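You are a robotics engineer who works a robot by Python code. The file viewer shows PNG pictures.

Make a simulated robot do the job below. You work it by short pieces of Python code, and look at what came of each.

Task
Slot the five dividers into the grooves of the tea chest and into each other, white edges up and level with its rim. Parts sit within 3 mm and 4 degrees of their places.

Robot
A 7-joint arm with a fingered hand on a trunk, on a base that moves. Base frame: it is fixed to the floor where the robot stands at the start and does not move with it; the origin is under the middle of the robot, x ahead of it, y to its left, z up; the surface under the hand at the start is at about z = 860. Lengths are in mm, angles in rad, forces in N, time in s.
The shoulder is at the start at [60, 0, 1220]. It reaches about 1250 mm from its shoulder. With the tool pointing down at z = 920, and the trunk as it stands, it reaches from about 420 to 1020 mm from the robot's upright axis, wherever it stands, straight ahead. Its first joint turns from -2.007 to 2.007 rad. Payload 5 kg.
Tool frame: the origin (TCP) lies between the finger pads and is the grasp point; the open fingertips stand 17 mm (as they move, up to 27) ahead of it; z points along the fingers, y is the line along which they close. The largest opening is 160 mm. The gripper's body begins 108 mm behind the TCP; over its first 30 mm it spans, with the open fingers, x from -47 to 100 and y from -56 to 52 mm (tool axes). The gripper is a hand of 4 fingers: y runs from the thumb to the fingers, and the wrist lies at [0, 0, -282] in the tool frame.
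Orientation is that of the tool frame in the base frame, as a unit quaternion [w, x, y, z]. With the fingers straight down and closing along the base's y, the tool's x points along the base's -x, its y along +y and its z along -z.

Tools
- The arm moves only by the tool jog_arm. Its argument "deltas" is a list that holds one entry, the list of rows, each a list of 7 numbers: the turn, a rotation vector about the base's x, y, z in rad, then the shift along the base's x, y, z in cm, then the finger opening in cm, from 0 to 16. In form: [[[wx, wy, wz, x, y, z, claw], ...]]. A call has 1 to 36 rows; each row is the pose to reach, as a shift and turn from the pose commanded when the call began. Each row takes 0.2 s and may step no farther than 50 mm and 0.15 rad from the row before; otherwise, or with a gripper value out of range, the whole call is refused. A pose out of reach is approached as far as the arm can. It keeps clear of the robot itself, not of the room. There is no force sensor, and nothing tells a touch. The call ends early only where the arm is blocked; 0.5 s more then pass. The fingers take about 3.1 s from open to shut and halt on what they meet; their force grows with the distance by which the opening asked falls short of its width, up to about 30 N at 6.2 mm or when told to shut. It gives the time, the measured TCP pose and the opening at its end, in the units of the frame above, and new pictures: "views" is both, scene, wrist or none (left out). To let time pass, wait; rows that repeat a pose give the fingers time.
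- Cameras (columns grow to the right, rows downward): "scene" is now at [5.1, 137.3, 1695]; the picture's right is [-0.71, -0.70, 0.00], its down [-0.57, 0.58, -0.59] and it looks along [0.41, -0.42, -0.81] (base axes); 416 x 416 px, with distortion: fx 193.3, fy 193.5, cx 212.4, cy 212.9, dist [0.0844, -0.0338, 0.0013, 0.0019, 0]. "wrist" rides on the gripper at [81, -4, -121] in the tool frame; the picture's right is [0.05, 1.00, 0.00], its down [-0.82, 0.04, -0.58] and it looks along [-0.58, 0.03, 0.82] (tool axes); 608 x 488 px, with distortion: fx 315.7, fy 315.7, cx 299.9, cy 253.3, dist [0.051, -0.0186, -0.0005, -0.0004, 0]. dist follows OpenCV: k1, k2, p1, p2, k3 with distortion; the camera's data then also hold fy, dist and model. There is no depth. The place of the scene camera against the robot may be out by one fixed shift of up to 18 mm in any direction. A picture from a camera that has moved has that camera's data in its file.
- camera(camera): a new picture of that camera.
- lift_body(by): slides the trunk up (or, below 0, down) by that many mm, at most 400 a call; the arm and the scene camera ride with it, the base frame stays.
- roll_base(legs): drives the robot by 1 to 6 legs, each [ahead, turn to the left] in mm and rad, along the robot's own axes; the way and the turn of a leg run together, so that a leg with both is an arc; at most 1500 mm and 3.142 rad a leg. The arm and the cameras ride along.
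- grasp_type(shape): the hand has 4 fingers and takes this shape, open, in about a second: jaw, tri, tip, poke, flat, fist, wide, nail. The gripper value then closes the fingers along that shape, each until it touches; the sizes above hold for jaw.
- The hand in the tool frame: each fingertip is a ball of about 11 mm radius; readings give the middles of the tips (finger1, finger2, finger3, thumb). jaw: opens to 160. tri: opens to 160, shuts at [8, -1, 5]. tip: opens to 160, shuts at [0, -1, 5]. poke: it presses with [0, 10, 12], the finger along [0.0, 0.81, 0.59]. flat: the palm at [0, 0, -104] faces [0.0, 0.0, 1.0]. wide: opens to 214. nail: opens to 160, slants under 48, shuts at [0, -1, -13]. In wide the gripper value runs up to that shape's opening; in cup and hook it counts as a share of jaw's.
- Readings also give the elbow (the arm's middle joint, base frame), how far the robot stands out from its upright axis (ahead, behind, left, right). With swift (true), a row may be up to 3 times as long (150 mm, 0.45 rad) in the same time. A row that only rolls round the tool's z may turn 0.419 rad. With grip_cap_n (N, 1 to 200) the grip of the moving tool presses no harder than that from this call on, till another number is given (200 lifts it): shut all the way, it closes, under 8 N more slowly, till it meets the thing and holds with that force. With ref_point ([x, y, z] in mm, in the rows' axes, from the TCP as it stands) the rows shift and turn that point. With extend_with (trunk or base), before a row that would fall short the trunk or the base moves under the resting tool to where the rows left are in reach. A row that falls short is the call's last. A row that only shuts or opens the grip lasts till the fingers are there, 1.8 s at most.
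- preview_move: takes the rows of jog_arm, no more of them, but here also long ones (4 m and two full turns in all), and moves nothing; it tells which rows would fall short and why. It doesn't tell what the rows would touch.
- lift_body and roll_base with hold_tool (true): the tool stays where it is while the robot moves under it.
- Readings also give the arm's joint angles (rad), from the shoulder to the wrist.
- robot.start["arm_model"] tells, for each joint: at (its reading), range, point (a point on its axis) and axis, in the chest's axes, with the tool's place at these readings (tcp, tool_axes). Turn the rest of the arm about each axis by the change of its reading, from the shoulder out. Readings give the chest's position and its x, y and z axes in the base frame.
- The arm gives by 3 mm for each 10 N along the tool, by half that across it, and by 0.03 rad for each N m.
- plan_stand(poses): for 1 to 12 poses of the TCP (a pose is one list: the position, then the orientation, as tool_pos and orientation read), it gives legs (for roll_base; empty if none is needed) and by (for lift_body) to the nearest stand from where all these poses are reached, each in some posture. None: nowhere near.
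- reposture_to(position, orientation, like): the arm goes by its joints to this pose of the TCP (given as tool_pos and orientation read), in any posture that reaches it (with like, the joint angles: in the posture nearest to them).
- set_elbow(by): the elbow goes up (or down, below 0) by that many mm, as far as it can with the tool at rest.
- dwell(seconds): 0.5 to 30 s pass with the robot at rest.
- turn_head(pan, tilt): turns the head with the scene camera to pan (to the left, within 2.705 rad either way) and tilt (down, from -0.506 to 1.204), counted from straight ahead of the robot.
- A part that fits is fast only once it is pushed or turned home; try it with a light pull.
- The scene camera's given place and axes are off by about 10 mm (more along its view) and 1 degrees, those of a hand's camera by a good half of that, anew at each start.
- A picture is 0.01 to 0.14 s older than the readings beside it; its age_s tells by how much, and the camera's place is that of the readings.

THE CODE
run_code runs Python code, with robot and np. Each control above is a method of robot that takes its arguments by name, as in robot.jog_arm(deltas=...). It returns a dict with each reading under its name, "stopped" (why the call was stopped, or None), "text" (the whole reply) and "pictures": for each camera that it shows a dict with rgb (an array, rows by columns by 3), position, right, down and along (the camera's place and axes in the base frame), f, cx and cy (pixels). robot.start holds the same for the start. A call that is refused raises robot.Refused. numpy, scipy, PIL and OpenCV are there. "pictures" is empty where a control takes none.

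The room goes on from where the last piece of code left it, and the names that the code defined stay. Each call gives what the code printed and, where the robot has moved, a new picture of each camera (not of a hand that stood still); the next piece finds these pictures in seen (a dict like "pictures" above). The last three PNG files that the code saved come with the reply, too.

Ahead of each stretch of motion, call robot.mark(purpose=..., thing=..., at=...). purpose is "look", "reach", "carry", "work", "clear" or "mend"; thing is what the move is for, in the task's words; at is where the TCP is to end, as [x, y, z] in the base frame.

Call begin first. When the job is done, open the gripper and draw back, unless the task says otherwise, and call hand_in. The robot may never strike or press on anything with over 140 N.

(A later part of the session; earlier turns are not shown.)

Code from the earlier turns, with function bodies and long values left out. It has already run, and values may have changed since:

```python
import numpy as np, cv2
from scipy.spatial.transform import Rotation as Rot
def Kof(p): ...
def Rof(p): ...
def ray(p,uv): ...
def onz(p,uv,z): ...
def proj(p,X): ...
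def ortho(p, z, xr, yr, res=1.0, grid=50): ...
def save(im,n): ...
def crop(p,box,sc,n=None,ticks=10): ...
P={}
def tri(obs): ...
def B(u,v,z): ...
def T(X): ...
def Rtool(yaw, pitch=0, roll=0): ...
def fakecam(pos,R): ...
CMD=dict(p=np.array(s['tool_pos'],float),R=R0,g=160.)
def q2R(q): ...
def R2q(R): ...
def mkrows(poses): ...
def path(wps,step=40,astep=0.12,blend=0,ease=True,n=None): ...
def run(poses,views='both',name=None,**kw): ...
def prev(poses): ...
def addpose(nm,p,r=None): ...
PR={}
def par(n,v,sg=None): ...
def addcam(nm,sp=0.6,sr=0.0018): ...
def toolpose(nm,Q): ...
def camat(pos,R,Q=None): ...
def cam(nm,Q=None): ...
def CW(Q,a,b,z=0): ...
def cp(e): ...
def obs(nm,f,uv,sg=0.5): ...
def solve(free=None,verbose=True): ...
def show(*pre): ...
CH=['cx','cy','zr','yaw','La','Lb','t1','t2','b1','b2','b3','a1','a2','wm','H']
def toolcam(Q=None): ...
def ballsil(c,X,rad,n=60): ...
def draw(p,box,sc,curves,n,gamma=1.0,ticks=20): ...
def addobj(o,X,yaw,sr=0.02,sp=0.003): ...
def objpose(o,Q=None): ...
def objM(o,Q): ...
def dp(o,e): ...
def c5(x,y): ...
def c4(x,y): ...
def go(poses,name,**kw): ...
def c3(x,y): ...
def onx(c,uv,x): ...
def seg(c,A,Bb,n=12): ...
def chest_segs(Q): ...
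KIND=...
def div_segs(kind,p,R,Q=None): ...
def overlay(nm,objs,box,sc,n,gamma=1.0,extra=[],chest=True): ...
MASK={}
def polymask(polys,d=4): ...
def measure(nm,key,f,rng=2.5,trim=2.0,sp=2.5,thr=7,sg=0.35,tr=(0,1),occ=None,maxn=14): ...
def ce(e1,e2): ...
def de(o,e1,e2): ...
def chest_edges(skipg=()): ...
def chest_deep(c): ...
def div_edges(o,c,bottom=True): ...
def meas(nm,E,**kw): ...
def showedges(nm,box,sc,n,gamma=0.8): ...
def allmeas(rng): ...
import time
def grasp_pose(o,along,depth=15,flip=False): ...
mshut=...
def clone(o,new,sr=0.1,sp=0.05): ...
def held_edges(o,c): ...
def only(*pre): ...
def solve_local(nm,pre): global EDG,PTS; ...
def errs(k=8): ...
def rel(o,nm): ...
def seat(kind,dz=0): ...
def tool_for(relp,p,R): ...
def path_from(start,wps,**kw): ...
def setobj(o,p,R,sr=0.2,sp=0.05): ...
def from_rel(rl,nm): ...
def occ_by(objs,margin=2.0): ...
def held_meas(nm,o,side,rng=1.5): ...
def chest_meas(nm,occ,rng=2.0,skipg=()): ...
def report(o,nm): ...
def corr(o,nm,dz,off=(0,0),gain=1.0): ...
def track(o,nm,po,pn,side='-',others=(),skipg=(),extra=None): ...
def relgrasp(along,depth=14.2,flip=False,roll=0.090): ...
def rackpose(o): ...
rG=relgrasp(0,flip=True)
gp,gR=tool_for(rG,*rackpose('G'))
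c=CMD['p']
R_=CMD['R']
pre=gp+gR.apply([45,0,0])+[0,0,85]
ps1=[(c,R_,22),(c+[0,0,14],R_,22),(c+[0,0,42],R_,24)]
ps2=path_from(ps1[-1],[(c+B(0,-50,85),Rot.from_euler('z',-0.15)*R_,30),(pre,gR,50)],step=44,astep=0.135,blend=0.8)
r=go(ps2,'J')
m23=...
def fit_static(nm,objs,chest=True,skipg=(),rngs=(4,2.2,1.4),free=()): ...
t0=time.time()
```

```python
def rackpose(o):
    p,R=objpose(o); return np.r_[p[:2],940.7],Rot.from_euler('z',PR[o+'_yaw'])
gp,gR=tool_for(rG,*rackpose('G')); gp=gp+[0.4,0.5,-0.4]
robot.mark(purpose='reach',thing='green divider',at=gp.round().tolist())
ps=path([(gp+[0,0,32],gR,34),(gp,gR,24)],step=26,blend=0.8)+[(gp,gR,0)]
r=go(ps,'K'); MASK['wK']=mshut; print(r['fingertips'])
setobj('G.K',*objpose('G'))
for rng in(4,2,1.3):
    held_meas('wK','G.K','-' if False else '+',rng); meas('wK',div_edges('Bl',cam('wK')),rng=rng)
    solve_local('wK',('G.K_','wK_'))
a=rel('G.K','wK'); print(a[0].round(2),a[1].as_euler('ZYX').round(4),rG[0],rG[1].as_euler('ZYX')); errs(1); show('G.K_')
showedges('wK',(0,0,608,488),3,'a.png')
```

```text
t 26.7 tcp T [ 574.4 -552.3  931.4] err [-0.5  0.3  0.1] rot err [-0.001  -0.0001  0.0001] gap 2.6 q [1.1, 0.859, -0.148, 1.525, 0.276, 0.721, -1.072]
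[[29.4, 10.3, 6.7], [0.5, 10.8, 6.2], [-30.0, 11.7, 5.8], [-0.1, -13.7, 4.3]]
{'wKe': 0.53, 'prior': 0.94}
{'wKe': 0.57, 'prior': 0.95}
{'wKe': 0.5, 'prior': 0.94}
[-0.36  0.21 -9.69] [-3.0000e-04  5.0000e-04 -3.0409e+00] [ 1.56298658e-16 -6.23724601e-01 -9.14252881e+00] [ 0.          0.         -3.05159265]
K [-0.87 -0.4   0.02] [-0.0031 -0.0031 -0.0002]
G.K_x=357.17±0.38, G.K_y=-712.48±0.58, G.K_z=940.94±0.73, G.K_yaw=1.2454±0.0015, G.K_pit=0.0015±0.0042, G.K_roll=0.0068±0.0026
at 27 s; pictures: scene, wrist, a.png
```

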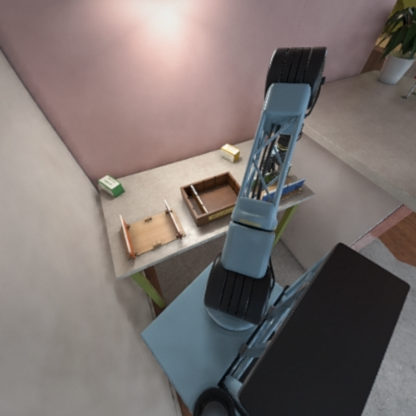

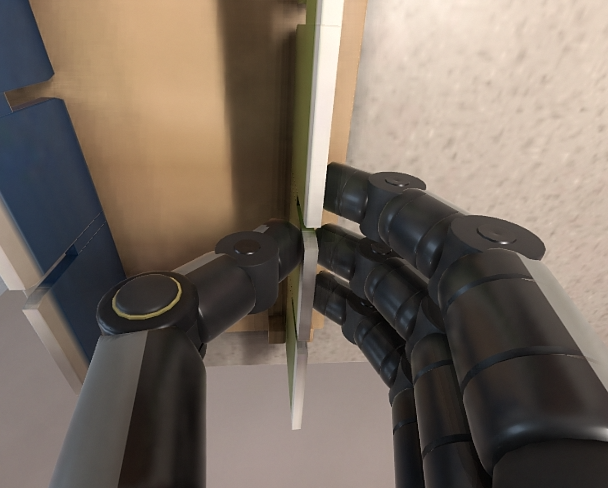

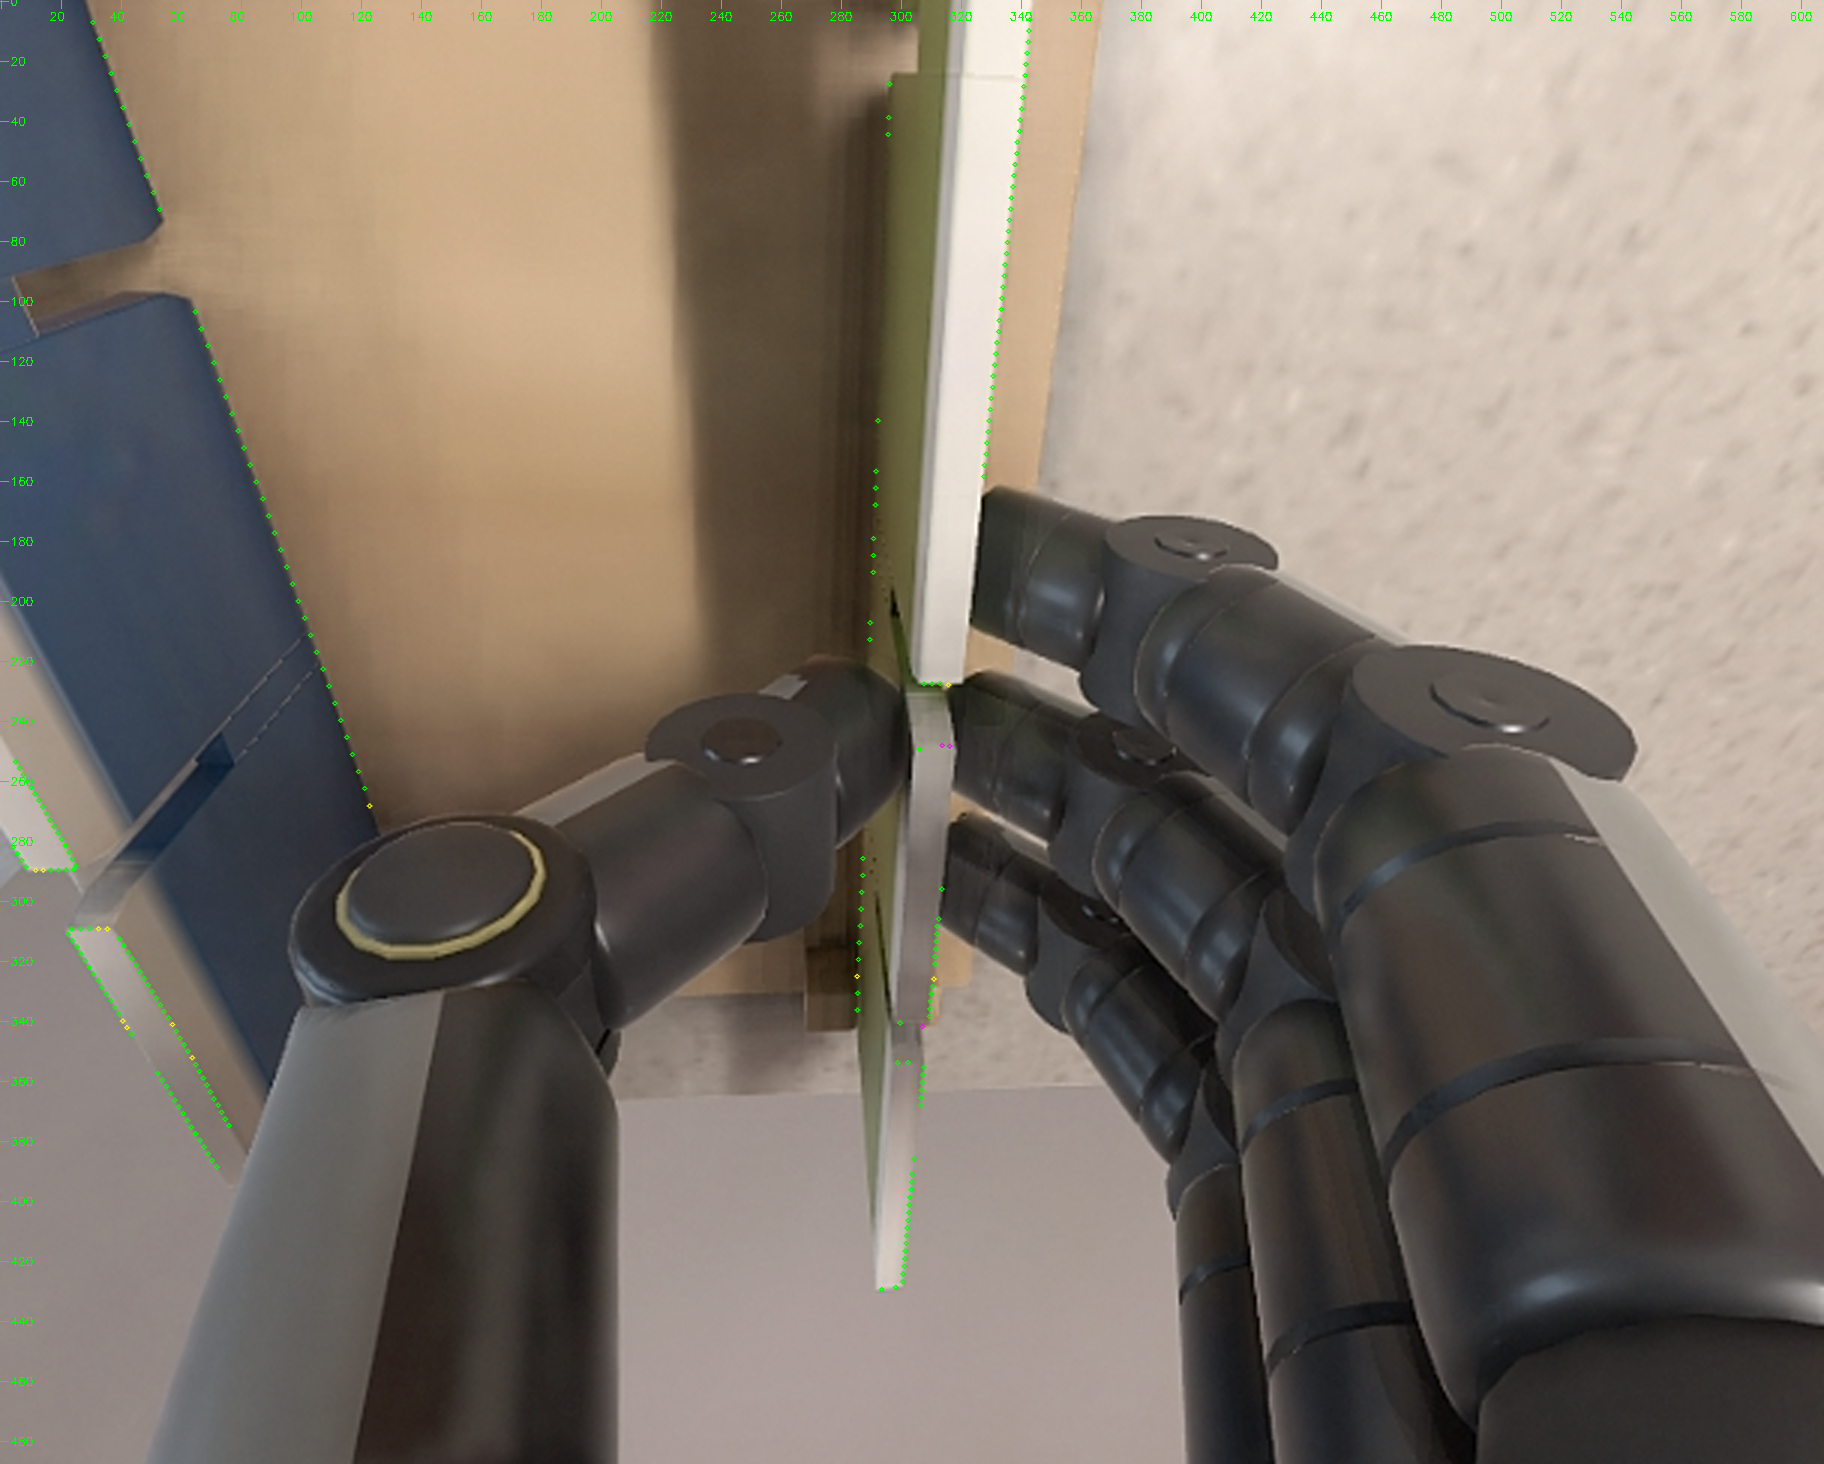

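```python
rl=rel('G.K','wK')
hp,hR=tool_for(rl,*seat('G',PR['h']+6)); hp=hp+[0.7,0.4,-0.2]
fp,_=tool_for(rl,*seat('G',0))
robot.mark(purpose='carry',thing='green divider',at=fp.round().tolist())
c=CMD['p']; R_=CMD['R']; top=1030
ps=path([(c+[0,0,30],R_,0)],step=16,ease=False)
ps=ps+path_from(ps[-1],[(np.r_[c[:2],top+5],R_,0),(np.r_[hp[:2],top],hR,0),(hp,hR,0)],step=38,blend=0.7)
print([T(p[0]).round().tolist() for p in ps])
r=go(ps,'L'); MASK['wL']=mshut
track('G.L','wL','G.K','wK',side='+',others=['Y.S'],skipg=('b1',))
showedges('wL',(0,0,608,488),3,'a.png')
```

```text
[[575.0, -552.0, 946.0], [575.0, -552.0, 961.0], [575.0, -552.0, 978.0], [575.0, -552.0, 1014.0], [573.0, -535.0, 1034.0], [568.0, -500.0, 1034.0], [564.0, -465.0, 1034.0], [559.0, -429.0, 1033.0], [555.0, -393.0, 1033.0], [550.0, -357.0, 1032.0], [545.0, -320.0, 1032.0], [541.0, -284.0, 1031.0], [536.0, -248.0, 1031.0], [531.0, -212.0, 1030.0], [528.0, -184.0, 1023.0], [528.0, -183.0, 1011.0]]
t 30.4 tcp T [ 525.  -184.5 1010.7] err [-3.  -0.4 -0.2] rot err [-0.0006 -0.0012  0.0003] gap 3.2 q [0.646, 0.372, -0.143, 2.257, 0.225, 0.433, -0.634]
{'wLe': 1.57, 'prior': 1.21}
{'wLe': 0.33, 'prior': 1.45}
{'wLe': 0.32, 'prior': 1.47}
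top mid [-1.5  -0.3  79.94]; bot -end [-1.44  0.82  5.19]; bot +end [-1.44  1.06  5.41]; ypr [ 0.0009 -0.0008  0.0166]
rel [ -0.48   0.81 -10.03] [-5.0000e-04  9.0000e-04 -3.0259e+00]
L [-1.44 -1.59 -0.91] [0.001  0.0014 0.0006]
at 30 s; pictures: scene, wrist, a.png
```

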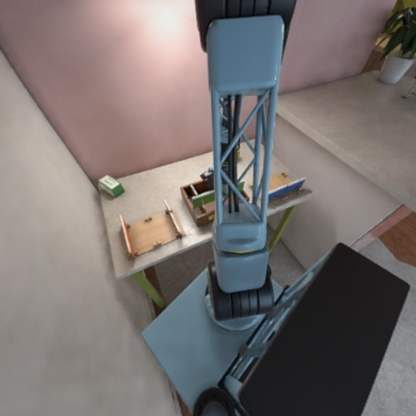

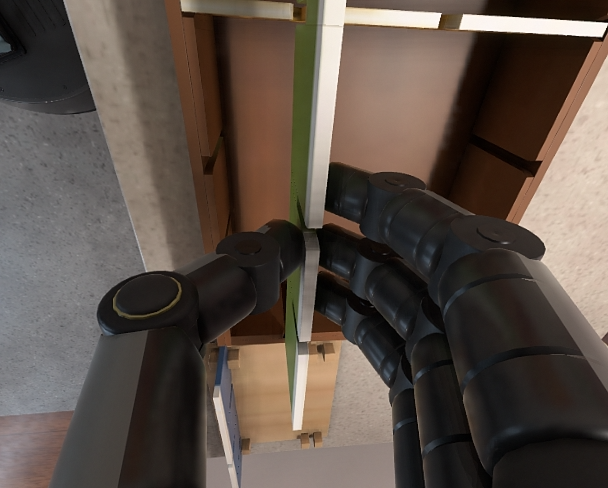

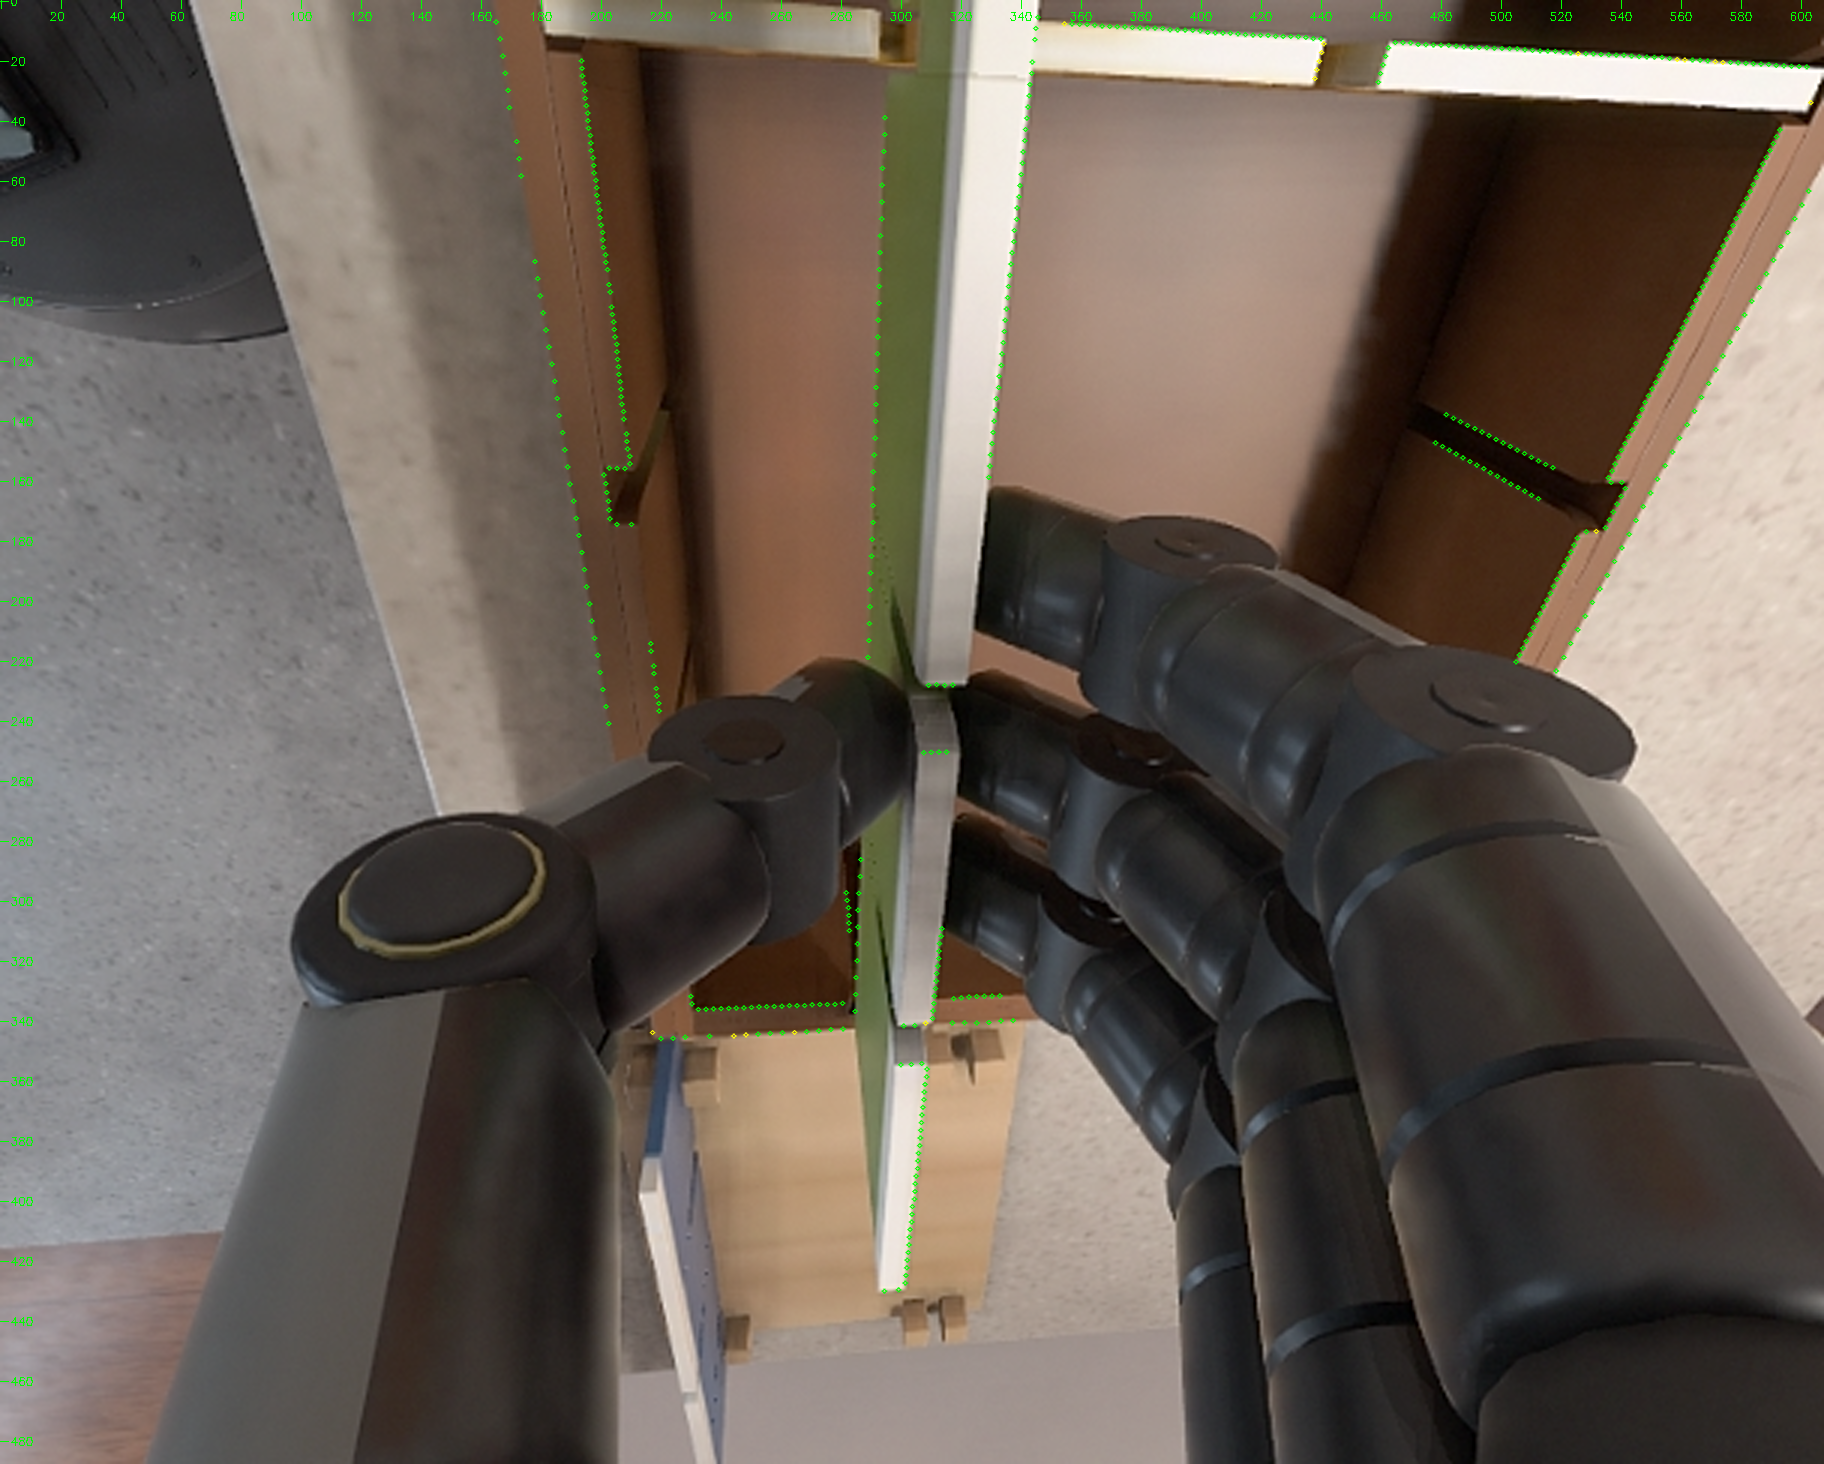

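```python
hp,hR=corr('G.L','wL',PR['h']+3,gain=0.55)
h2,_=corr('G.L','wL',PR['h']+0,gain=0.5)
ip,iR=corr('G.L','wL',PR['h']-24,gain=0.45)
ps=[(hp,hR,0),(h2,hR,0)]+path_from((h2,hR,0),[(ip,iR,0)],n=4,ease=False)
r=go(ps,'M'); MASK['wM']=mshut
track('G.M','wM','G.L','wL',side='+',others=['Y.S'],skipg=('b1',))
showedges('wM',(0,0,608,488),3,'a.png')
```

```text
t 31.9 tcp T [ 526.5 -184.4  980.9] err [-1.1 -1.4 -0.2] rot err [0.0006 0.0055 0.0063] gap 3.2 q [0.679, 0.426, -0.106, 2.271, 0.262, 0.354, -0.67]
{'wMe': 1.48, 'prior': 0.99}
{'wMe': 0.36, 'prior': 1.12}
{'wMe': 0.42, 'prior': 1.18}
top mid [-0.67 -1.52 50.39]; bot -end [ -0.74  -0.1  -24.12]; bot +end [ -0.74  -0.35 -24.38]; ypr [-0.0009  0.0009  0.0173]
rel [ -0.44   1.03 -10.08] [ 2.4000e-03 -2.0000e-04 -3.0112e+00]
M [ 0.31 -1.82 -0.74] [0.0012 0.0032 0.0024]
at 32 s; pictures: scene, wrist, a.png
```

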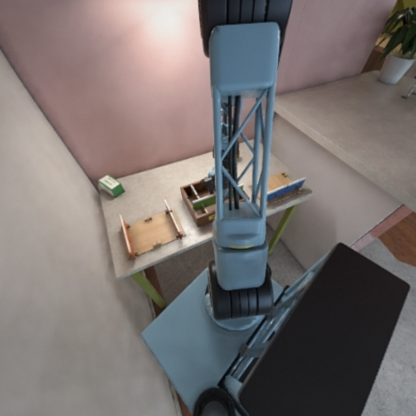

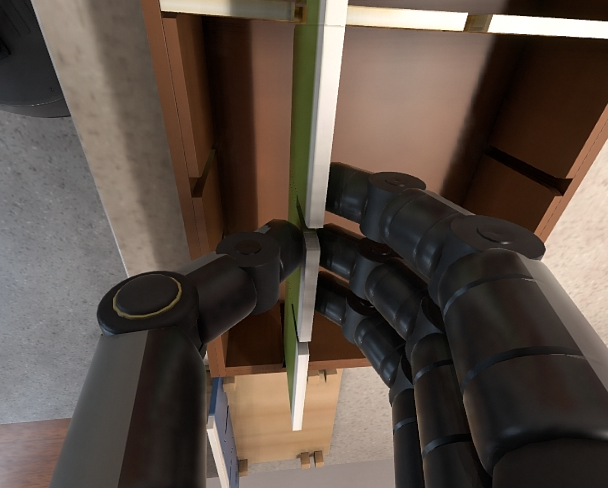

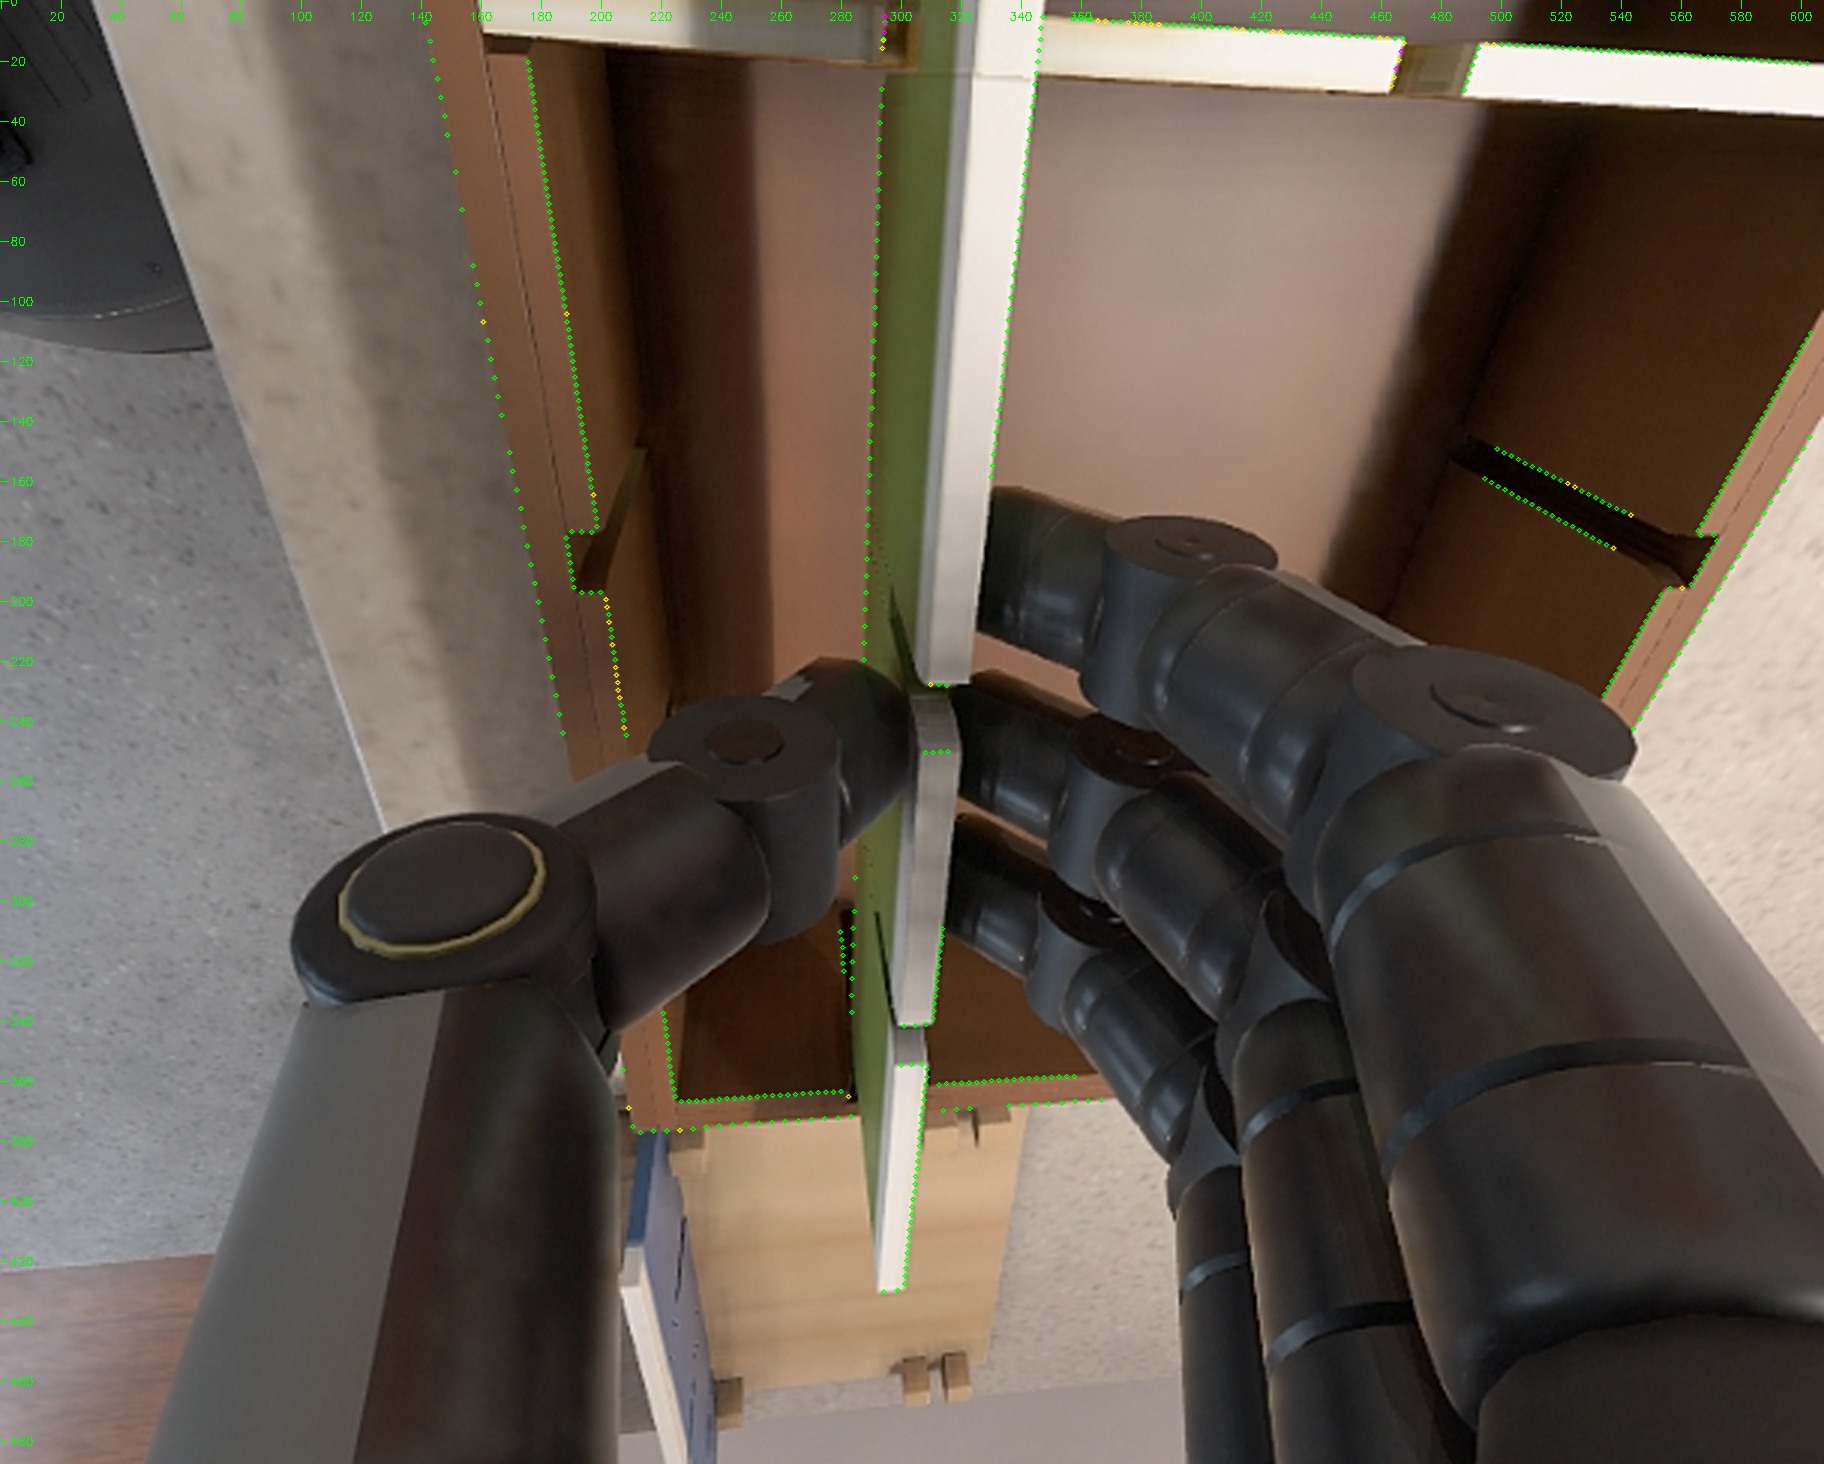

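```python
ip,iR=corr('G.M','wM',-1.0,gain=0.7)
mp,_=corr('G.M','wM',42,gain=0.7)
ps=[(mp,iR,0)]+path_from((mp,iR,0),[(ip,iR,0)],n=5)
r=go(ps,'N'); MASK['wN']=mshut
track('G.N','wN','G.M','wM',side='+',others=['Y.S'],skipg=('b1',))
showedges('wN',(0,0,608,488),3,'a.png')
```

```text
t 33.4 tcp T [ 524.7 -184.4  930.9] err [-1.8 -1.3  1.4] rot err [-0.0024  0.001   0.003 ] gap 3.4 q [0.756, 0.522, -0.024, 2.288, 0.311, 0.22, -0.731]
{'wNe': 1.24, 'prior': 0.73}
{'wNe': 0.47, 'prior': 1.04}
{'wNe': 0.38, 'prior': 1.05}
top mid [-1.33  0.1  -0.51]; bot -end [ -1.7   -0.53 -74.45]; bot +end [-1.700e+00  5.000e-02 -7.586e+01]; ypr [ 0.0021  0.005  -0.0045]
rel [-0.75  1.16 -9.93] [ 7.0000e-04 -9.0000e-04 -3.0116e+00]
N [-0.33 -2.2   0.1 ] [-0.0044 -0.0002  0.0021]
at 33 s; pictures: scene, wrist, a.png
```

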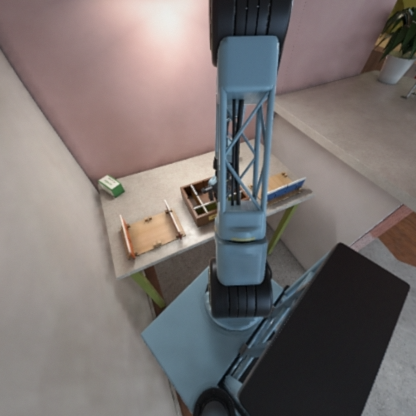

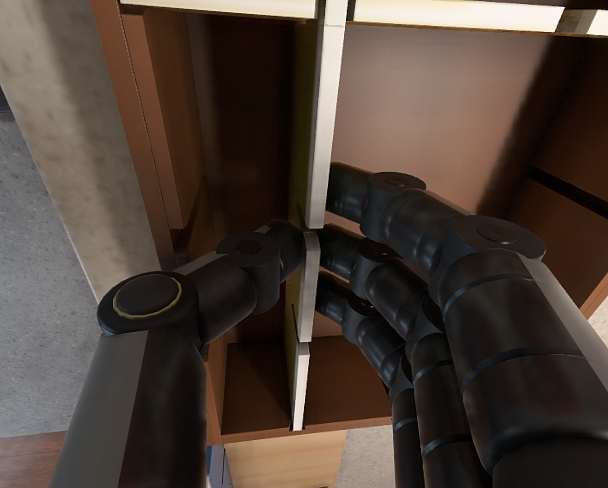

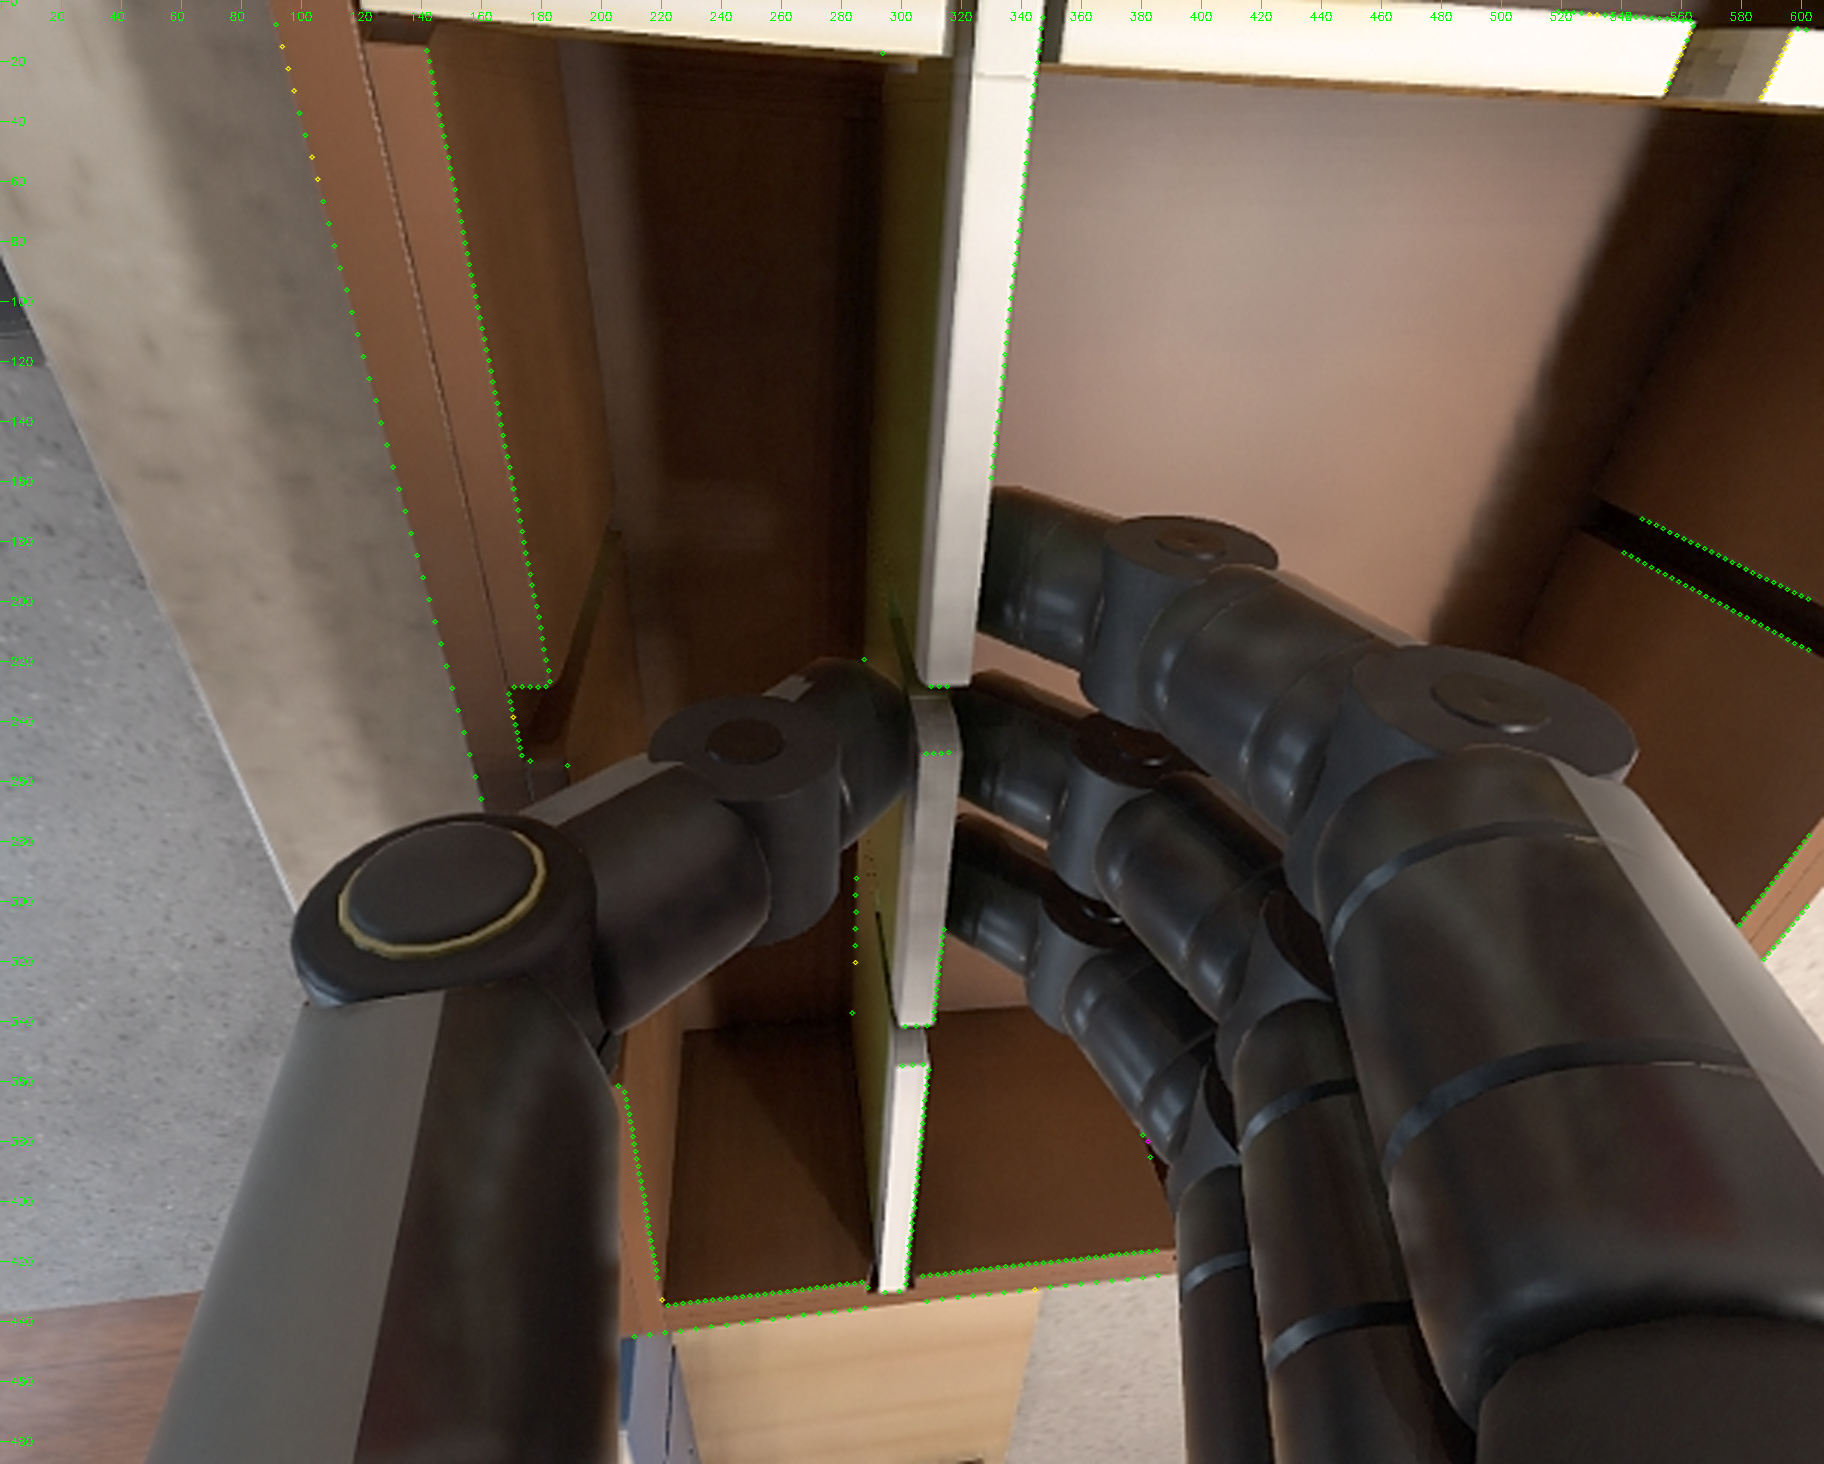

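```python
c=CMD['p']; R_=CMD['R']
robot.mark(purpose='clear',thing='green divider',at=(c+[0,0,45]).round().tolist())
r=go([(c,R_,19),(c+[0,0,14],R_,19),(c+[0,0,42],R_,24)],'O'); MASK['wO']=m23
rR=relgrasp(7,roll=0.10); gp,gR=tool_for(rR,*rackpose('R')); gp=gp+[0.6,-0.2,-0.3]
robot.mark(purpose='reach',thing='red divider',at=gp.round().tolist())
c=CMD['p']
ps=path([(c+B(0,30,28),Rot.from_euler('z',0.2)*R_,30),(gp+[0,0,62],gR,40),(gp+[0,0,32],gR,36)],step=40,astep=0.135,blend=0.7)
print([T(p[0]).round().tolist() for p in ps])
r=go(ps,'P'); MASK['wP']=MASK['wC']|m23
setobj('G.S',*seat('G',-1.5),0.005,0.002)
fit_static('wO',['G.S','Y.S'],free=['G.S'],skipg=('b1','a1')); report('G.S','wO')
fit_static('wP',['R'],skipg=('b1','a1')); errs(2)
showedges('wO',(0,0,608,488),2,'a.png');showedges('wP',(0,0,608,488),2,'b.png')
```

```text
t 35.5 tcp T [ 524.8 -182.3  971.7] err [-1.1  0.6  0.2] rot err [-0.0027 -0.0019  0.0003] gap 25.5 q [0.716, 0.435, -0.07, 2.29, 0.284, 0.305, -0.696]
[[526.0, -173.0, 980.0], [526.0, -153.0, 996.0], [528.0, -133.0, 999.0], [530.0, -112.0, 998.0], [532.0, -91.0, 998.0], [534.0, -70.0, 997.0], [536.0, -49.0, 997.0], [538.0, -28.0, 996.0], [540.0, -7.0, 995.0], [542.0, 13.0, 995.0], [544.0, 34.0, 994.0], [545.0, 55.0, 993.0], [547.0, 67.0, 976.0], [547.0, 67.0, 963.0]]
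t 38.8 tcp T [546.4  66.5 962.2] err [-0.4 -0.7 -1.2] rot err [-0.0004  0.0009  0.0018] gap 35.8 q [0.562, 0.483, 0.3, 2.255, -0.094, 0.419, -1.442]
{'wOe': 1.5, 'prior': 0.86}
{'wOe': 0.3, 'prior': 0.9}
{'wOe': 0.25, 'prior': 0.89}
top mid [-0.66  0.07  0.48]; bot -end [ -0.69  -0.18 -74.11]; bot +end [ -0.69   0.35 -74.23]; ypr [0.0019 0.0004 0.0001]
{'wPe': 0.23, 'prior': 0.53}
{'wPe': 0.25, 'prior': 0.52}
{'wPe': 0.25, 'prior': 0.52}
O [-0.15  0.14 -0.51] [-0.0044 -0.0024  0.0017]
P [-0.17 -1.35 -0.4 ] [-0.     -0.0009  0.0028]
at 39 s; pictures: scene, wrist, a.png, b.png
```

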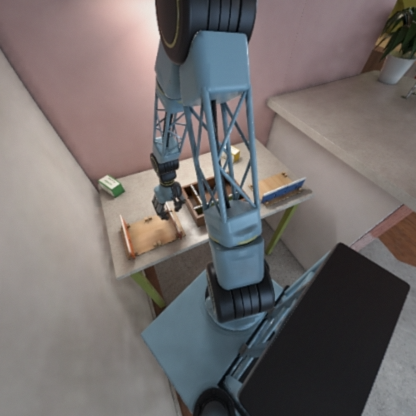

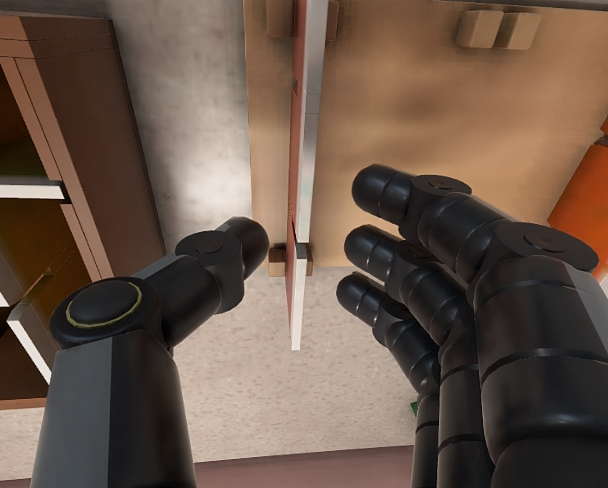

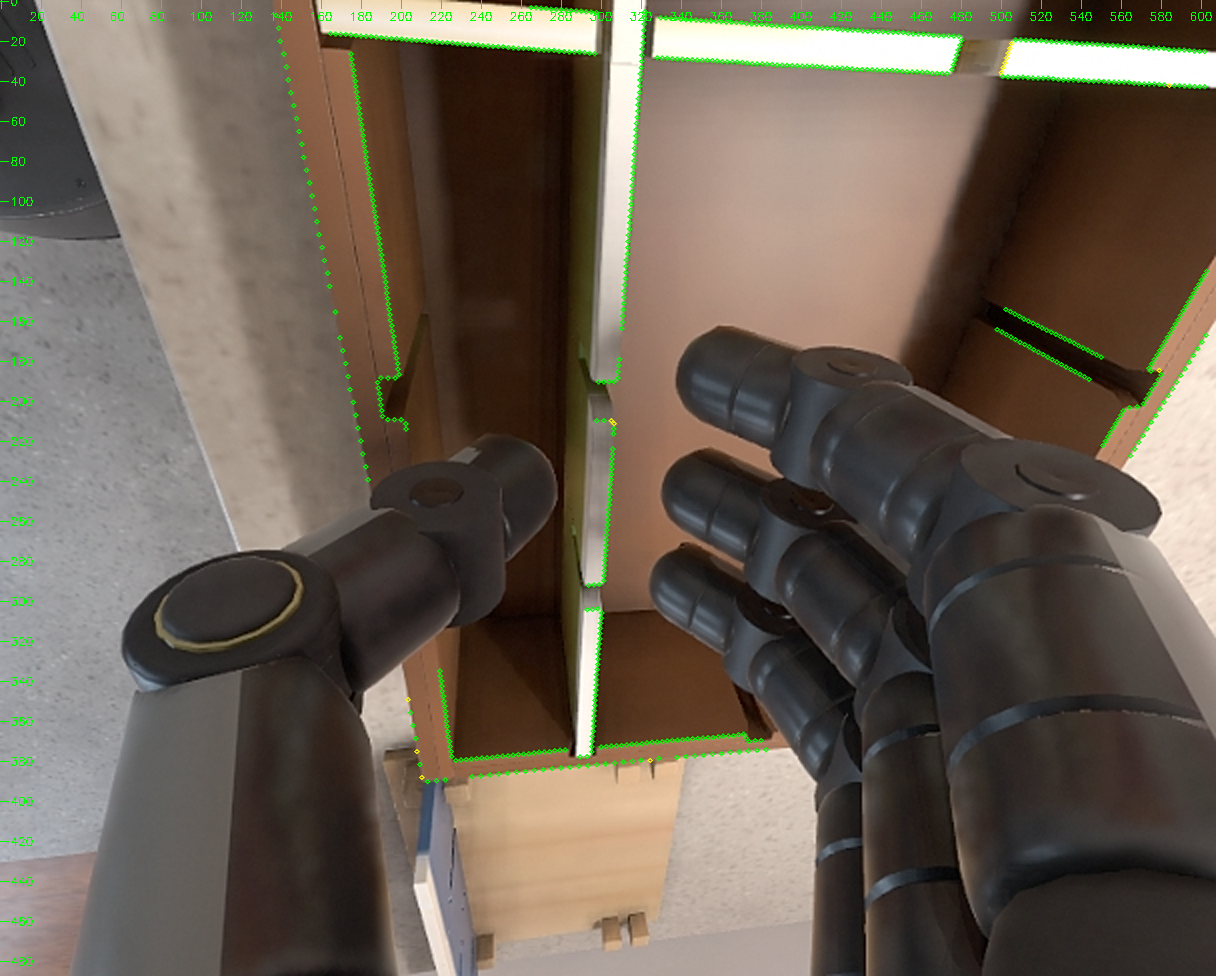

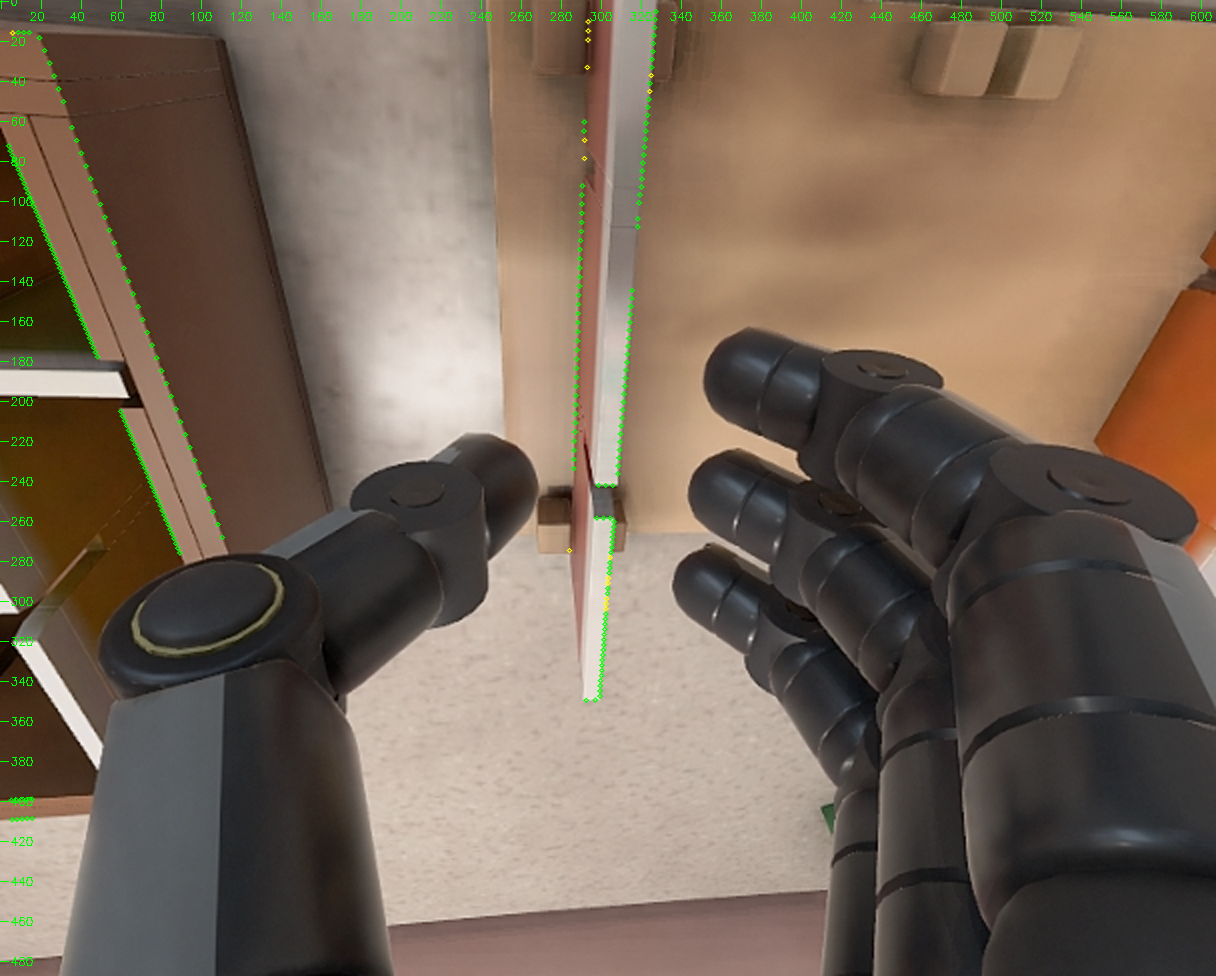

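```python
gp,gR=tool_for(rR,*rackpose('R')); gp=gp+[0.3,0.7,-0.2]
ps=path([(gp,gR,22)],n=3)+[(gp,gR,0)]
r=go(ps,'Q'); MASK['wQ']=mshut; print(r['fingertips'])
setobj('R.Q',*objpose('R'),0.1,0.004)
for rng in(4,2,1.3):
    held_meas('wQ','R.Q','-',rng); chest_meas('wQ',['R.Q','G.S','Y.S'],rng,('a1','b1'))
    solve_local('wQ',('R.Q_','wQ_'))
a=rel('R.Q','wQ'); print(a[0].round(2),a[1].as_euler('ZYX').round(4),rR[0],rR[1].as_euler('ZYX')); errs(1); show('R.Q_')
showedges('wQ',(0,0,608,488),3,'a.png')
```

```text
t 41.2 tcp T [545.1  66.4 931.5] err [-1.4 -1.2  0. ] rot err [-0.0007 -0.001  -0.0006] gap 1.8 q [0.536, 0.545, 0.272, 2.26, -0.117, 0.351, -1.422]
[[29.8, 10.4, 6.1], [0.7, 9.6, 5.4], [-30.2, 11.1, 5.2], [0.8, -13.3, 4.1]]
{'wQe': 0.34, 'prior': 0.28}
{'wQe': 0.21, 'prior': 0.3}
{'wQe': 0.2, 'prior': 0.29}
[ 6.83 -0.8  -9.98] [ 3.1340e+00 -2.5000e-03  3.0519e+00] [ 7.         -0.48236548 -9.12905915] [3.14159265 0.         3.04159265]
Q [-1.02 -0.7  -0.32] [-0.0004 -0.0006  0.0003]
R.Q_x=529.52±0.79, R.Q_y=-117.32±0.33, R.Q_z=940.98±0.91, R.Q_yaw=-0.3315±0.0016, R.Q_pit=0.0011±0.0039, R.Q_roll=0.0101±0.0026
at 41 s; pictures: scene, wrist, a.png
```

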